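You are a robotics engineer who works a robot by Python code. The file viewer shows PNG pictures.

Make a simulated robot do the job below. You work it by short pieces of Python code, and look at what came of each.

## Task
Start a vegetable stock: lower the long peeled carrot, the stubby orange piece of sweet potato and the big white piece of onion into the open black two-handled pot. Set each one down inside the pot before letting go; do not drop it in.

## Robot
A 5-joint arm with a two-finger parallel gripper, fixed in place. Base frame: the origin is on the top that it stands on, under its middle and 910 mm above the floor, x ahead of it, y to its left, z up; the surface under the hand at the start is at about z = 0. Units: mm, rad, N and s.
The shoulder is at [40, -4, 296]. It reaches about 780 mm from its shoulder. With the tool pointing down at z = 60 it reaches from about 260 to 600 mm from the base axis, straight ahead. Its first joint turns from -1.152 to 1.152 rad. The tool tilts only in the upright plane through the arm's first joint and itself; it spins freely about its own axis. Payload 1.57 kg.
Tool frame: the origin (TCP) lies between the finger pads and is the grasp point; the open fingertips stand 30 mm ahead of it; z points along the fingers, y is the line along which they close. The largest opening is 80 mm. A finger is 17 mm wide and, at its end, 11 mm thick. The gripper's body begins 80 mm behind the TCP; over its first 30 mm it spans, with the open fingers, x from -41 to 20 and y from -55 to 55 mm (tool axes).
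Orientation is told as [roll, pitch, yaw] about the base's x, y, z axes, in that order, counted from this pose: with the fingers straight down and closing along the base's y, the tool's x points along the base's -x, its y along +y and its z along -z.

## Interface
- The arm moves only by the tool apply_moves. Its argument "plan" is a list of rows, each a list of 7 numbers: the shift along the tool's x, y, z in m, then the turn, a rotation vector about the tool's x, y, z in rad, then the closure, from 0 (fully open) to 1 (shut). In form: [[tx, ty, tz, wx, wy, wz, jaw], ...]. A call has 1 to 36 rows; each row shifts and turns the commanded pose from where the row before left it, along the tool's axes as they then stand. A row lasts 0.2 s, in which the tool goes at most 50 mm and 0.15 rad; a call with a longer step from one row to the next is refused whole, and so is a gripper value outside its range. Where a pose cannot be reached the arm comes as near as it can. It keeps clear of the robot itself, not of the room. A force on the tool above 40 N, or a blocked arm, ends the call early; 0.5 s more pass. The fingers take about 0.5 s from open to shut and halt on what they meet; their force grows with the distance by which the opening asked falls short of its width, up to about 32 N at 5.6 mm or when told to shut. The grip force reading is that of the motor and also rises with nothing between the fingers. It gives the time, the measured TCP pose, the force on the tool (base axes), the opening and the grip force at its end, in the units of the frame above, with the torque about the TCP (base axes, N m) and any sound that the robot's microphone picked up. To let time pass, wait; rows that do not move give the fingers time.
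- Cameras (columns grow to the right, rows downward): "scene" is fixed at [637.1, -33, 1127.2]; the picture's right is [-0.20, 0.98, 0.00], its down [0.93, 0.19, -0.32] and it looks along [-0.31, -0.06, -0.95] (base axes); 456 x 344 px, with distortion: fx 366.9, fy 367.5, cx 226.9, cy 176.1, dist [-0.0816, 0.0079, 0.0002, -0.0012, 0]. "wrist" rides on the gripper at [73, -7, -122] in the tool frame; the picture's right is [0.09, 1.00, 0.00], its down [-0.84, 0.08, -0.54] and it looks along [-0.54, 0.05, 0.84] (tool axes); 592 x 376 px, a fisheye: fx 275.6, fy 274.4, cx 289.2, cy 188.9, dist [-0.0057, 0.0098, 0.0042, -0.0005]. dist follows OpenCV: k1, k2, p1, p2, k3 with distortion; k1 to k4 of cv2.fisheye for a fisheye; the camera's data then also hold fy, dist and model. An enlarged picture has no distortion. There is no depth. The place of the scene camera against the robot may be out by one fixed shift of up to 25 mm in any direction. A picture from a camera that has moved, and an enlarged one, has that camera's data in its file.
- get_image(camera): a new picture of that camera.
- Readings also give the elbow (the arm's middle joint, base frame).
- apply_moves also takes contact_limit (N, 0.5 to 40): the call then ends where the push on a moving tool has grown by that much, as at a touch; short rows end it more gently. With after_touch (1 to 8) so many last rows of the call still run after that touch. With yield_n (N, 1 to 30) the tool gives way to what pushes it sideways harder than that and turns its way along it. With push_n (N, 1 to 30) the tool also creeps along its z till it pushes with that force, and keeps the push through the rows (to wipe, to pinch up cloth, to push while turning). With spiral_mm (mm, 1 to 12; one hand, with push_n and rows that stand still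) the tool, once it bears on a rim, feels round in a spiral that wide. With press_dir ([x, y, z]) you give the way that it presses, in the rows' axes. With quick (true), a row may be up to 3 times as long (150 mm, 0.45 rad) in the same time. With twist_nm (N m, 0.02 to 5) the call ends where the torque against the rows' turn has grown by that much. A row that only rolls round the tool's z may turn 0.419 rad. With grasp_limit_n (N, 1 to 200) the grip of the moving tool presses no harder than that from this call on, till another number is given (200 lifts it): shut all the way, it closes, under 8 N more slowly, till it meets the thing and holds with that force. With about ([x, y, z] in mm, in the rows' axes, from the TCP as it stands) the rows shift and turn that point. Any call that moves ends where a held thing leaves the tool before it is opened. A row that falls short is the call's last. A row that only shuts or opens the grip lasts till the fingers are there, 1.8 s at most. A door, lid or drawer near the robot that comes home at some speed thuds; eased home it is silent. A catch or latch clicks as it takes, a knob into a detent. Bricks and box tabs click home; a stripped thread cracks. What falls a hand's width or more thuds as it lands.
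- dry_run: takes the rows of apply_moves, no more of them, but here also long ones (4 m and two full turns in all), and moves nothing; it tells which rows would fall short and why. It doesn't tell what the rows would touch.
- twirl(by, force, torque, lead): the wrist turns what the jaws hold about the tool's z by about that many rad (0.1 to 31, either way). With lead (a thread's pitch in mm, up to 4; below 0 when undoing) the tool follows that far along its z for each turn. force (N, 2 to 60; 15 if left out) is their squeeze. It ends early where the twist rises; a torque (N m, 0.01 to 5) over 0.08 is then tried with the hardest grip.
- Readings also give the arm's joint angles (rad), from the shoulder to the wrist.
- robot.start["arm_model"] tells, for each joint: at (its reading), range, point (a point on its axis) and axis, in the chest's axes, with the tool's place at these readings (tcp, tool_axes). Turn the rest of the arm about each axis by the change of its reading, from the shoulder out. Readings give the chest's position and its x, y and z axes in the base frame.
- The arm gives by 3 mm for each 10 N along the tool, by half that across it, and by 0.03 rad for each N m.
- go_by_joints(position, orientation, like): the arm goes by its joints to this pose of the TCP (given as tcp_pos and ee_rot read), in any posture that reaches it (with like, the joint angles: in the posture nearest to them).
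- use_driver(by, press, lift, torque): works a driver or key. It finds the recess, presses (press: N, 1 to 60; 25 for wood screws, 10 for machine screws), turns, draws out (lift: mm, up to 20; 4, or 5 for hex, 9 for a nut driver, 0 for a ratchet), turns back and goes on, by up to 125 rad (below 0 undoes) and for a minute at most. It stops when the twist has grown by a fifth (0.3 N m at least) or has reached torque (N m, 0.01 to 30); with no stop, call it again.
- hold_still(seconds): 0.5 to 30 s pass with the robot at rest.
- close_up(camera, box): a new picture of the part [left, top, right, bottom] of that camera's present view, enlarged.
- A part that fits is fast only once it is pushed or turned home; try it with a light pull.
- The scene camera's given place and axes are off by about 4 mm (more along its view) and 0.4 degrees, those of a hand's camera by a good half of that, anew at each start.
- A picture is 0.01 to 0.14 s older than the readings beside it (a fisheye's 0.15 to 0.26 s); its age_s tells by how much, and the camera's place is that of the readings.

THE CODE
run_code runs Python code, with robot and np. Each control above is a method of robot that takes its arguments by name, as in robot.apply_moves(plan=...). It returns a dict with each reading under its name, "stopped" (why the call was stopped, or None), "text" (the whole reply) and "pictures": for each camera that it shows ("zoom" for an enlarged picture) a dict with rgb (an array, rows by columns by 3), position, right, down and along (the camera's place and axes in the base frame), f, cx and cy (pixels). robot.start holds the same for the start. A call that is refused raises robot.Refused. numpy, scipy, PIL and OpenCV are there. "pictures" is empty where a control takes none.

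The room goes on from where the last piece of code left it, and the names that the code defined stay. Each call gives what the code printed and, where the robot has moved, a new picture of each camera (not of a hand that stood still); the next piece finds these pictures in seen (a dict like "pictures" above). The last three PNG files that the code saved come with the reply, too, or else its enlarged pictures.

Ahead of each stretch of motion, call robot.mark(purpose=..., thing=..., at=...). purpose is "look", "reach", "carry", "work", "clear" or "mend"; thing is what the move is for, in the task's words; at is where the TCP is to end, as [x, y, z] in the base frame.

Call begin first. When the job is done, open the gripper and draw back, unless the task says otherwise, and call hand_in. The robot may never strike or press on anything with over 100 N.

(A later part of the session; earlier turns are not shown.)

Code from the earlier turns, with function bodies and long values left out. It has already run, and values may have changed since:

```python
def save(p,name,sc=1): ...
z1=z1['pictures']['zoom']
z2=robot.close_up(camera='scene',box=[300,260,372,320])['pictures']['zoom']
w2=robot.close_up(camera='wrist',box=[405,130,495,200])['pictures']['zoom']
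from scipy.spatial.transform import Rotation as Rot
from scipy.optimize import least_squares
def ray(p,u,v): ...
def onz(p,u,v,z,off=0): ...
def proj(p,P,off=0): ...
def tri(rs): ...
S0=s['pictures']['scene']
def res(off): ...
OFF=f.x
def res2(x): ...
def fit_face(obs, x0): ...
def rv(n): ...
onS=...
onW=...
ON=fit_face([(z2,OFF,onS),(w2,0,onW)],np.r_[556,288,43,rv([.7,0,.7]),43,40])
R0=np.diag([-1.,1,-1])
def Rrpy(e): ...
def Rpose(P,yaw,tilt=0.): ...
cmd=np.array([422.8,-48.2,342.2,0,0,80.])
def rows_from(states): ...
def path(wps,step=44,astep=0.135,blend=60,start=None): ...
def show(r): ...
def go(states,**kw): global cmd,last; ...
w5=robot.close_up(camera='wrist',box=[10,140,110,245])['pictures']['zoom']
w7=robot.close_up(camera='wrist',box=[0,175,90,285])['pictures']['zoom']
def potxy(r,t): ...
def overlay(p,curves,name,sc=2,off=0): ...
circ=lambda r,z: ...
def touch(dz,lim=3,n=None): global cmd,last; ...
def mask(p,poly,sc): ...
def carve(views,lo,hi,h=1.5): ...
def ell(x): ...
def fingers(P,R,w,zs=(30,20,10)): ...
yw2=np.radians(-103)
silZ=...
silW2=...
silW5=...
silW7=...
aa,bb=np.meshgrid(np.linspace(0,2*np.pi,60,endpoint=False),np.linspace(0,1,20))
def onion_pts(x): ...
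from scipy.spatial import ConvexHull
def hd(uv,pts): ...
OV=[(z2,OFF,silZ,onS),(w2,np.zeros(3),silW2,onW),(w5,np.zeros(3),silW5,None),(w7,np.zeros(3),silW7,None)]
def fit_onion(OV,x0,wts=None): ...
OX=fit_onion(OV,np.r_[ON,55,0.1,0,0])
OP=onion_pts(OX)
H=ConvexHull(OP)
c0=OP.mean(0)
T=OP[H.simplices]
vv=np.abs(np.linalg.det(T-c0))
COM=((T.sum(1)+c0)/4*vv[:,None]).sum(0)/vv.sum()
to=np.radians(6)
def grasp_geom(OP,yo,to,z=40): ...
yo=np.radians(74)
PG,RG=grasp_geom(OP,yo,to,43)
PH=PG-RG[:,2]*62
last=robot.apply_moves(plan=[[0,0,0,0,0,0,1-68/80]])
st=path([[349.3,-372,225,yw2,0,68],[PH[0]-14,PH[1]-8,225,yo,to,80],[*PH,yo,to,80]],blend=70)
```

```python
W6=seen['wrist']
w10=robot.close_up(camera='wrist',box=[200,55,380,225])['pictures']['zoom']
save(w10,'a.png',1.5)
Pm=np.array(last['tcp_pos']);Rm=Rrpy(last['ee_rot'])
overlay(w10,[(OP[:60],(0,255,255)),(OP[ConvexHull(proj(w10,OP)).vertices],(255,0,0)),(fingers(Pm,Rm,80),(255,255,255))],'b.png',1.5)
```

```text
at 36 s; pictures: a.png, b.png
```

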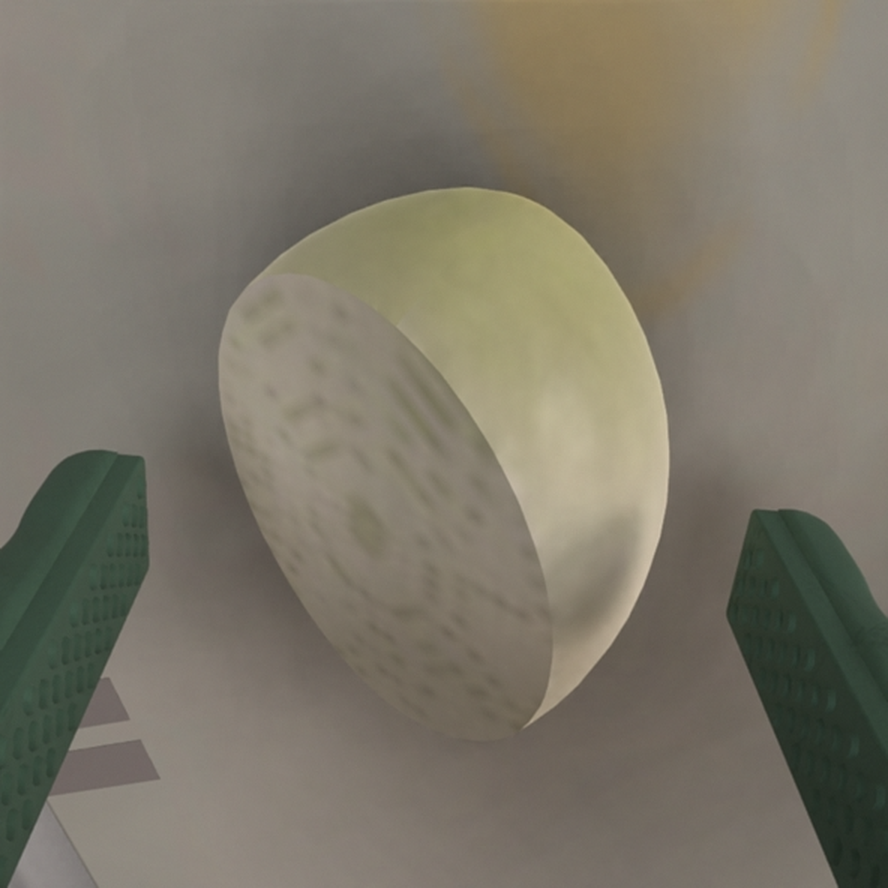

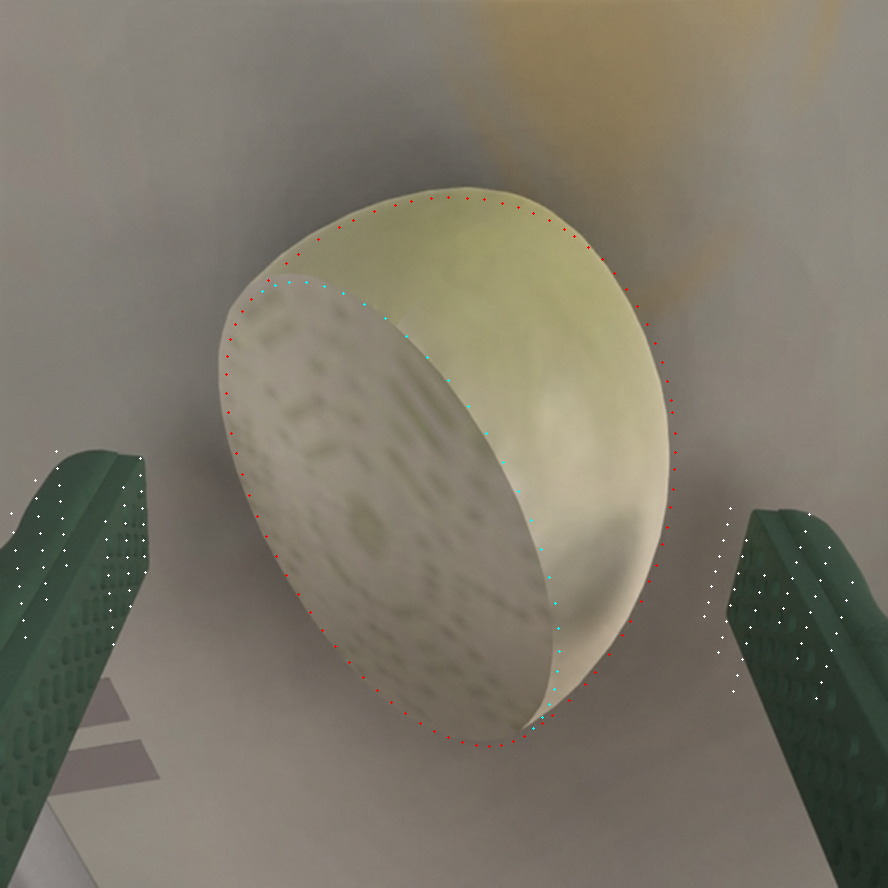

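```python
cmd[:3]=Pm
PT=PG+RG@[1.3,-2.5,-1.2]
st=path([[*(PT-RG[:,2]*42),yo,to,80],[*PT,yo,to,80]],step=9,blend=8)
print(PT,len(st))
r=go(st,contact_limit=4)
w11=robot.close_up(camera='wrist',box=[180,65,400,285])['pictures']['zoom'];save(w11,'a.png',1.5)
```

```text
[545.2 276.   44.3] 10
clock: 39.3
tcp_pos: [544.9, 279.1, 45.9]
ee_rot: [-0.076, -0.07, 1.292]
ft_force: [-0.3, -0.1, -0.4]
moment: [0.04, 0.01, 0.0]
width: 80.0
grasp_force: 0.0
joint angles: [-0.471, 1.335, 0.0, 0.559, 0.0, 1.145, -0.817]
elbow: [262.5, 133.1, 328.6]
joints allow a turn about the tool's z of: [3.84, -2.094]
chest position: [0.6, 0.3, 296.4]
chest axes: [[1.0, 0.0, 0.0], [0.0, 1.0, 0.0], [0.0, 0.0, 1.0]]
at 39 s; pictures: scene, wrist, a.png
```

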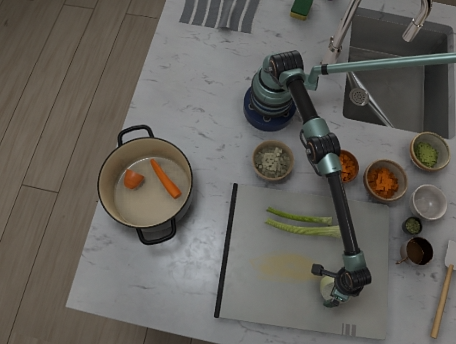

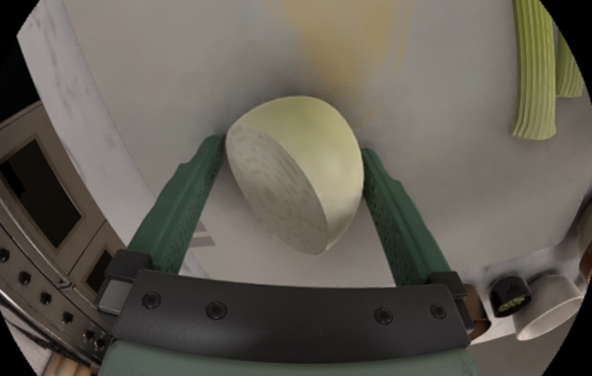

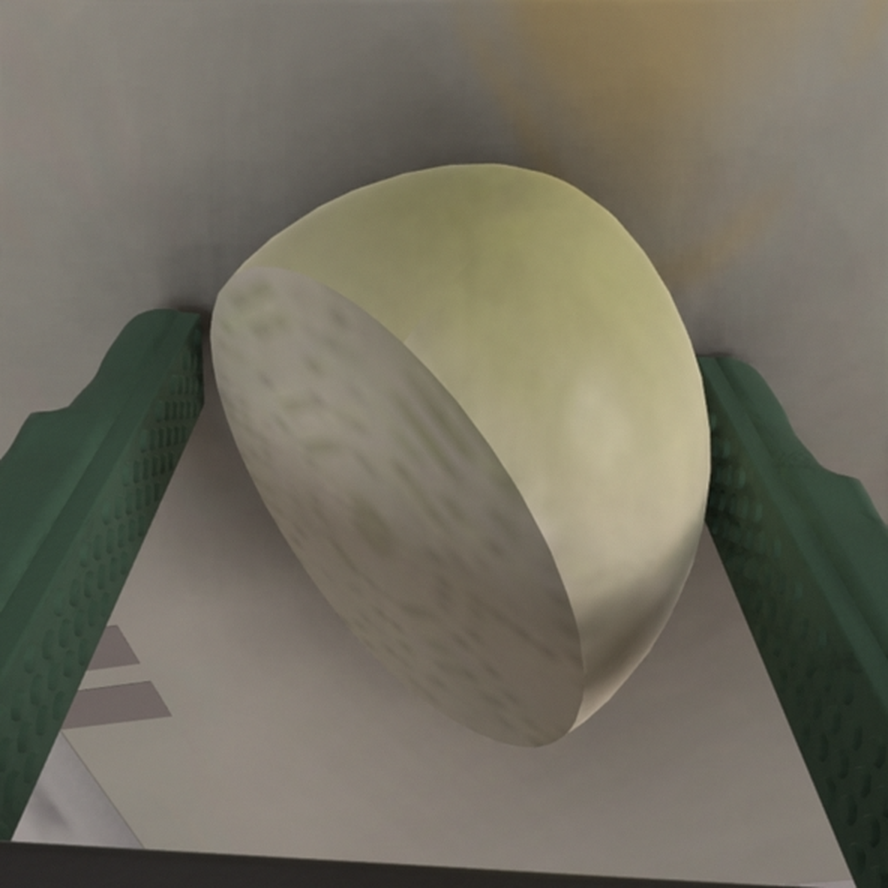

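```python
sil10=np.array([(219,370),(232,305),(280,258),(350,214),(420,192),(470,187),(530,198),(585,238),(635,315),(663,400),(668,480),(652,570),(612,650),(560,703),(520,732),(470,741),(420,722),(350,665),(290,585),(240,480)])/1.5
f10=np.array([(219,370),(232,305),(280,273),(340,287),(400,328),(460,400),(510,485),(542,570),(552,650),(542,705),(470,741),(350,665),(290,585),(240,480)])/1.5
sil11=np.array([(211,330),(222,287),(270,240),(340,198),(420,171),(490,164),(560,179),(620,222),(670,295),(703,380),(711,460),(700,555),(660,640),(610,702),(570,735),(530,746),(470,728),(400,675),(330,592),(265,495),(225,410)])/1.5
f11=np.array([(211,330),(222,287),(260,266),(320,281),(400,340),(470,420),(535,515),(572,605),(583,680),(570,735),(530,746),(400,675),(330,592),(265,495)])/1.5
OV2=OV+[(w10,np.zeros(3),sil10,f10),(w11,np.zeros(3),sil11,f11)]
OX2=fit_onion(OV2,OX[:12],[.2,.2,.2,.2,1,3]);OP2=onion_pts(OX2);print(OP2.min(0))
Pm=np.array(last['tcp_pos']);Rm=Rrpy(last['ee_rot']);L=(OP2-Pm)@Rm
print(L[L[:,1]<L[:,1].min()+.8],L[L[:,1]>L[:,1].max()-.4].mean(0))
```

```text
[555.  285.4  49.2] [38.7 46.2 49.6 -0.2 -0.  -9.4 -1.  -2.4  0.1  1.5 -1.   1.2 -0.3 -1.2
 -0.3  1.5  1.2 -0.2  0.1  0.6 -0.6 -0.  -0.1  0.1] 0.3762340673789181 [[0.68, -0.44, -0.59], [0.26, 0.89, -0.37], [0.69, 0.1, 0.72]]
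[506.6 236.3   4.3]
[[  1.6 -36.3  22.2]
 [ -2.8 -36.   24.1]
 [ 10.  -36.   17.5]
 [  5.9 -36.3  20. ]] [ 0.4 37.4  2.2]
at 39 s; pictures: none, as the robot has not moved
```

```python
cmd[:3]=[544.9,278.2,44.8]
a=cmd.copy();b=a.copy();b[:3]+=RG@[2,0,2];c=b.copy();c[5]=0
r=go(np.array([a,b,c]),grasp_limit_n=15)
w12=robot.close_up(camera='wrist',box=[180,65,400,285])['pictures']['zoom'];save(w12,'a.png',1.5)
```

```text
clock: 40.4
tcp_pos: [546.6, 277.3, 43.8]
ee_rot: [-0.077, -0.072, 1.29]
ft_force: [-0.9, 2.5, 2.2]
moment: [0.04, 0.06, -0.04]
width: 72.9
grasp_force: 12.3
joint angles: [-0.471, 1.328, 0.0, 0.576, 0.0, 1.131, -0.817]
elbow: [265.0, 134.8, 337.8]
joints allow a turn about the tool's z of: [3.84, -2.094]
chest position: [0.6, 0.3, 296.4]
chest axes: [[1.0, 0.0, 0.0], [0.0, 1.0, 0.0], [0.0, 0.0, 1.0]]
at 40 s; pictures: scene, wrist, a.png
```

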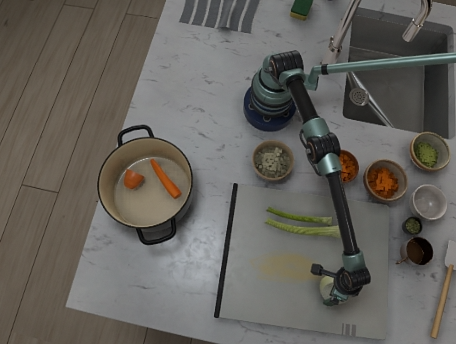

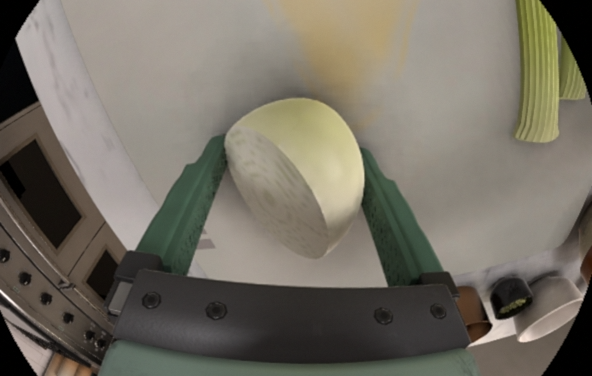

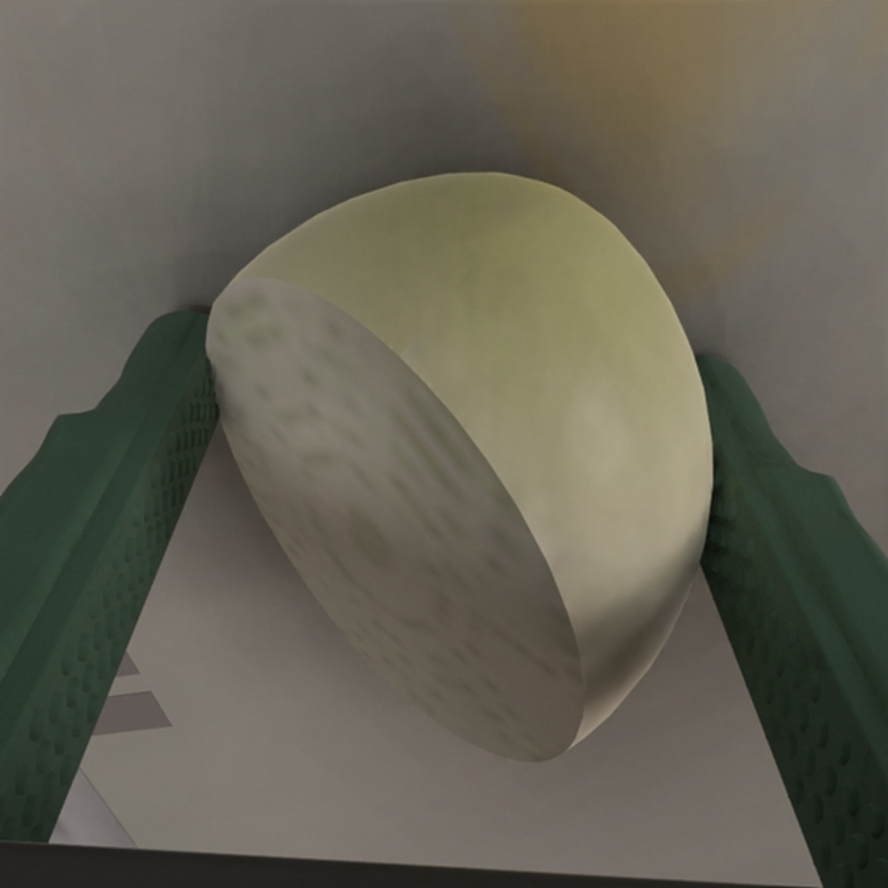

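```python
p=potxy(33,37)
robot.mark(purpose='carry',thing='big white piece of onion',at=[float(p[0]),float(p[1]),42])
cmd[:3]=[546.3,277,43.2]
r=go(path([[*(cmd[:3]-RG[:,2]*22),yo,to,0]],step=16))
w13=robot.close_up(camera='wrist',box=[180,65,400,285])['pictures']['zoom'];save(w13,'a.png',1.5)
z7=robot.close_up(camera='scene',box=[80,115,220,255])['pictures']['zoom']
yw3=yo-np.arctan2(277,546.3)+np.arctan2(p[1],p[0]);R3=Rpose(p,yw3,to);P3=np.r_[p,41]
overlay(z7,[(P3+L[::3]@R3.T,(255,255,255)),(fingers(P3,R3,82),(0,255,0))],'b.png',2,OFF)
```

```text
clock: 41.7
tcp_pos: [542.0, 275.1, 64.5]
ee_rot: [-0.077, -0.072, 1.29]
ft_force: [0.6, -0.6, -2.9]
moment: [0.02, 0.03, 0.01]
width: 72.9
grasp_force: 15.3
joint angles: [-0.469, 1.253, 0.0, 0.649, 0.0, 1.134, -0.819]
elbow: [263.3, 131.8, 353.3]
joints allow a turn about the tool's z of: [3.84, -2.094]
chest position: [0.6, 0.3, 296.4]
chest axes: [[1.0, 0.0, 0.0], [0.0, 1.0, 0.0], [0.0, 0.0, 1.0]]
at 42 s; pictures: scene, wrist, a.png, b.png
```

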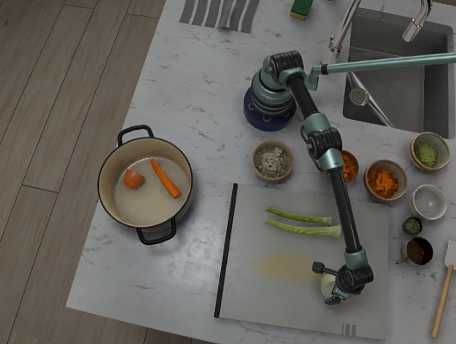

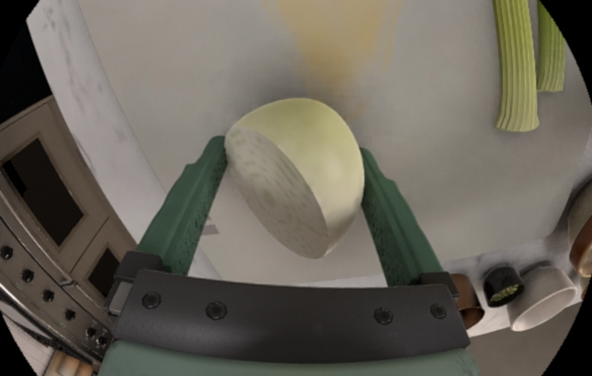

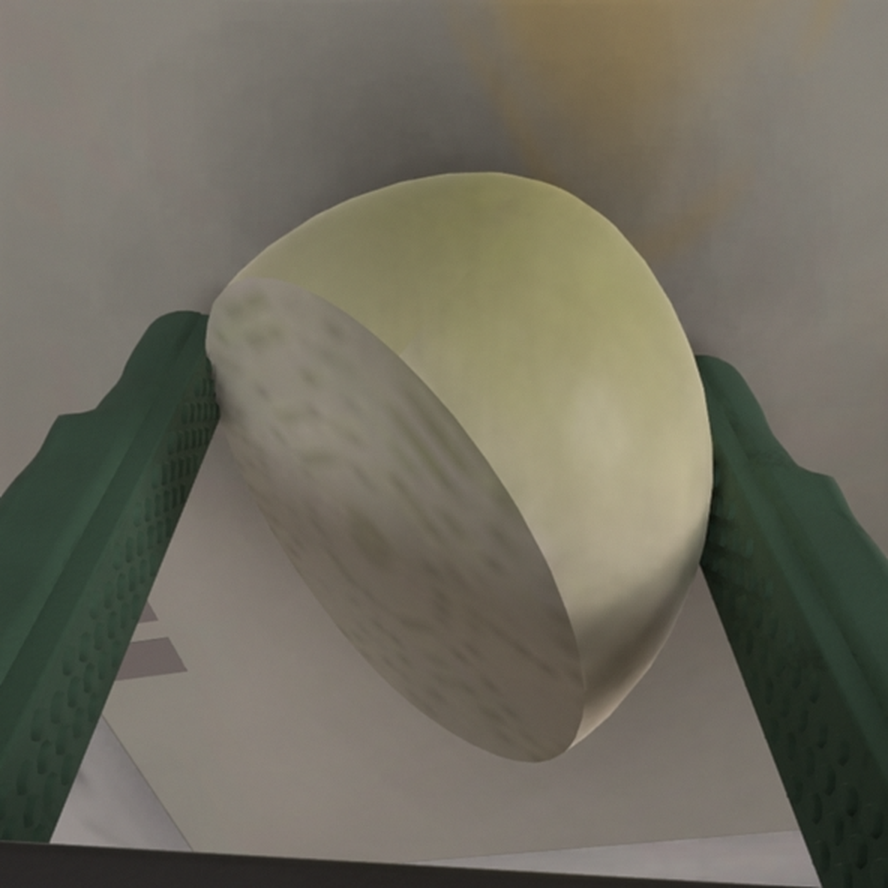

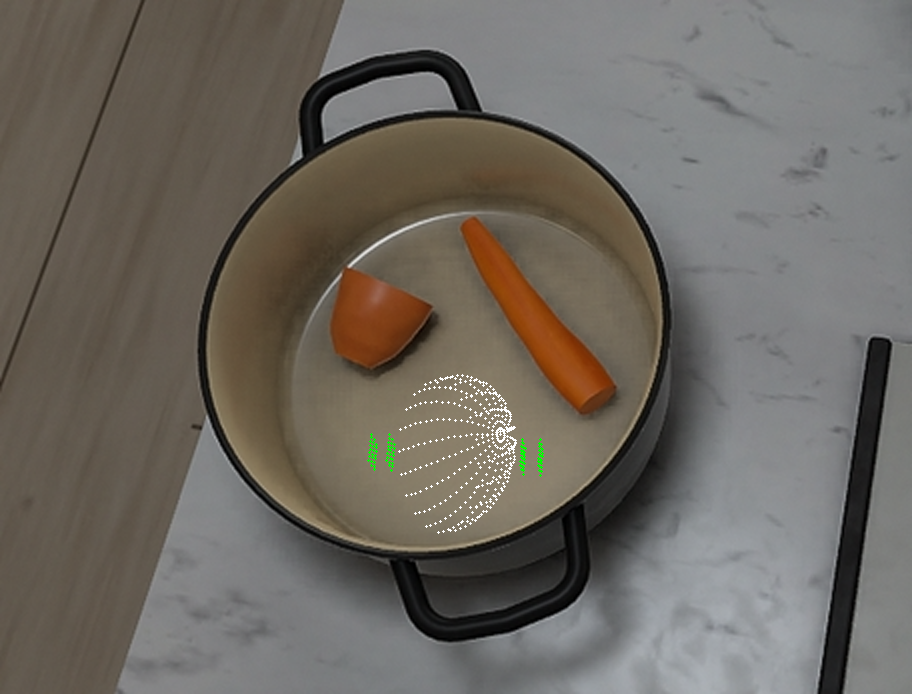

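```python
st=path([[520,240,205,yo-0.04,to,0],[*p,215,yw3,to,0],[*p,56,yw3,to,0]],step=38,blend=75)
d=robot.dry_run(plan=rows_from(st))['text'];print(len(st)-1,d);print(st[-11:,:3])
assert 'every row' in d
r=go(st)
if not r['stopped'] and r['width']>70: r=touch(24,lim=3)
```

```text
24 every row is in reach
[[ 452.5 -104.6  211.4]
 [ 445.4 -140.8  212. ]
 [ 438.3 -176.9  212.7]
 [ 431.2 -213.   213.4]
 [ 424.1 -249.1  212.3]
 [ 417.7 -281.7  197.7]
 [ 414.3 -299.3  166.3]
 [ 413.7 -302.1  129.6]
 [ 413.7 -302.1   92.8]
 [ 413.7 -302.1   68.3]
 [ 413.7 -302.1   56. ]]
clock: 46.9
tcp_pos: [411.9, -301.3, 55.0]
ee_rot: [-0.077, -0.071, 0.199]
ft_force: [0.2, -0.8, -0.7]
moment: [-0.03, 0.01, -0.01]
width: 72.9
grasp_force: 15.7
joint angles: [0.632, 0.831, 0.0, 1.466, 0.0, 0.74, -0.827]
elbow: [199.7, -146.0, 451.5]
joints allow a turn about the tool's z of: [3.84, -2.094]
chest position: [0.6, 0.3, 296.4]
chest axes: [[1.0, 0.0, 0.0], [0.0, 1.0, 0.0], [0.0, 0.0, 1.0]]
clock: 48.6
tcp_pos: [412.2, -302.1, 39.4]
ee_rot: [-0.077, -0.069, 0.199]
ft_force: [-0.7, 0.1, 0.6]
moment: [0.01, 0.05, 0.02]
width: 72.9
grasp_force: 15.7
joint angles: [0.634, 0.873, 0.0, 1.454, 0.0, 0.71, -0.829]
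elbow: [205.0, -146.3, 442.9]
joints allow a turn about the tool's z of: [3.84, -2.094]
chest position: [0.6, 0.3, 296.4]
chest axes: [[1.0, 0.0, 0.0], [0.0, 1.0, 0.0], [0.0, 0.0, 1.0]]
stopped in row 6: the force on the tool changed by as much as was asked; the commanded pose now lies on the row's line, as far along as the tool got
at 49 s; pictures: scene, wrist
```

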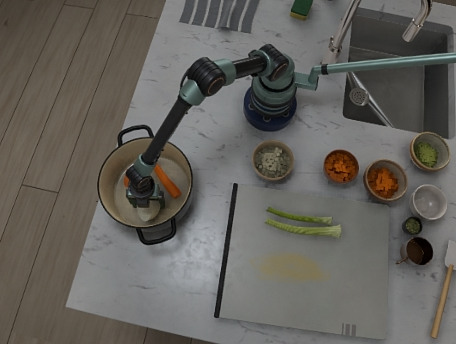

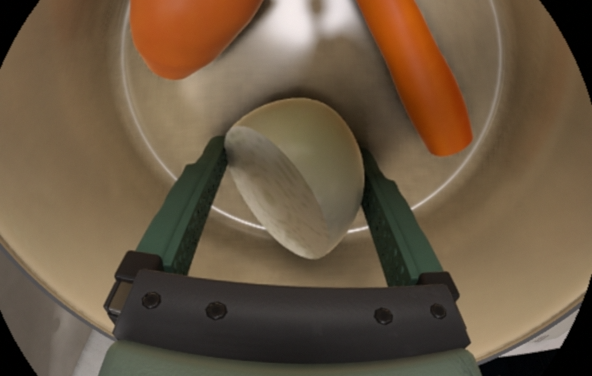

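```python
E=cmd[:3]-R3[:,2]*225
robot.mark(purpose='clear',thing='big white piece of onion',at=[float(v) for v in E])
last=robot.apply_moves(plan=[[0,0,0,0,0,0,0]]);cmd[5]=80;print(last['width'],last['grasp_force'],last['ft_force'])
u=np.cumsum([0,4,8,12,16,24,34,40,40,30,17])
r=go(np.array([np.r_[cmd[:3]-R3[:,2]*k,cmd[3:]] for k in u]))
save(robot.close_up(camera='scene',box=[80,115,220,255])['pictures']['zoom'],'a.png',2)
S1=robot.get_image(camera='scene')['pictures']['scene']
save(np.hstack([S0['rgb'],S1['rgb']]),'b.png',1.6)
save(np.hstack([z1['rgb'],robot.close_up(camera='scene',box=[255,180,375,250])['pictures']['zoom']['rgb']]),'c.png')
```

```text
79.9 0.1 [0.8, -0.9, 0.1]
clock: 51.6
tcp_pos: [391.3, -287.8, 263.0]
ee_rot: [-0.077, -0.069, 0.199]
ft_force: [0.6, -0.5, 0.1]
moment: [-0.01, 0.0, 0.0]
width: 80.0
grasp_force: 0.1
joint angles: [0.634, 0.408, 0.0, 1.393, 0.0, 1.237, -0.829]
elbow: [131.9, -93.8, 523.4]
joints allow a turn about the tool's z of: [3.84, -2.094]
chest position: [0.6, 0.3, 296.4]
chest axes: [[1.0, 0.0, 0.0], [0.0, 1.0, 0.0], [0.0, 0.0, 1.0]]
at 52 s; pictures: scene, wrist, a.png, b.png, c.png
```

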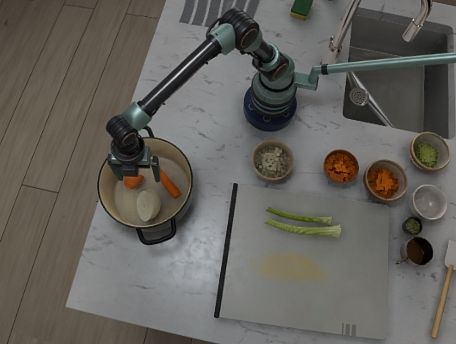

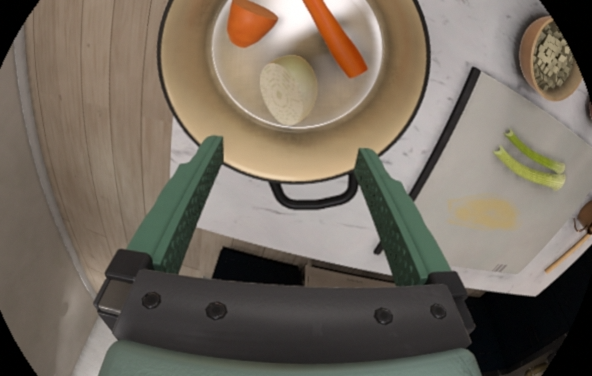

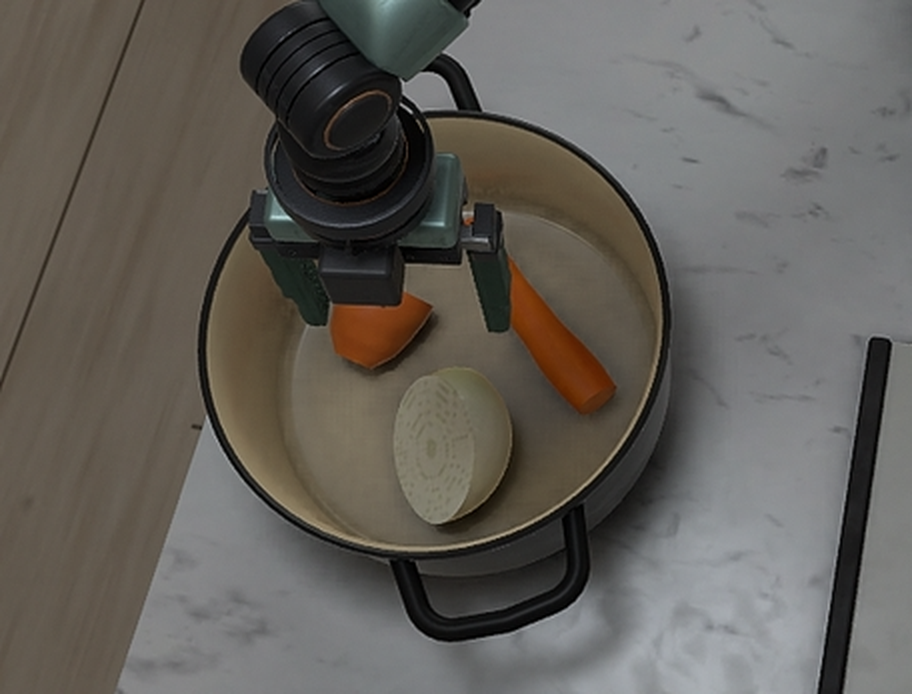

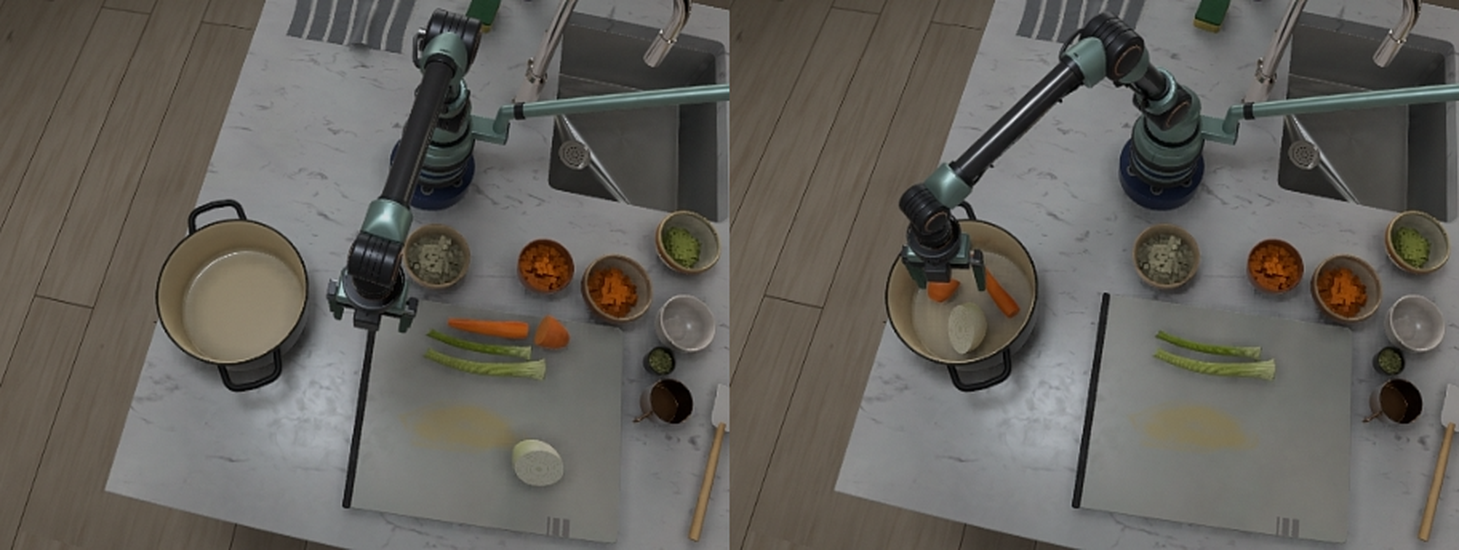

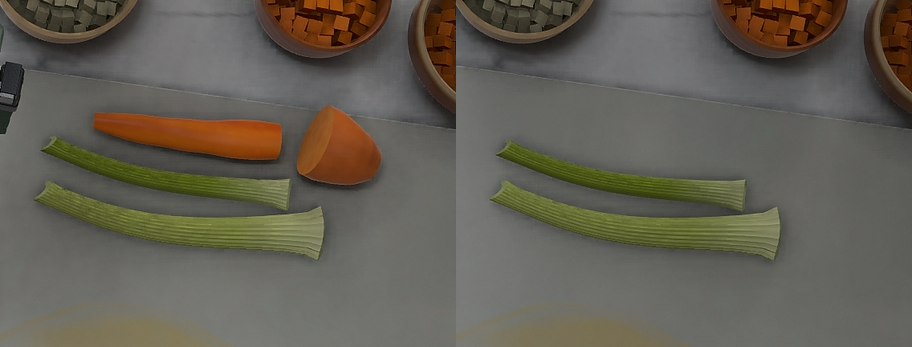

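Request:
hand_in()

```text
Handed in.
```

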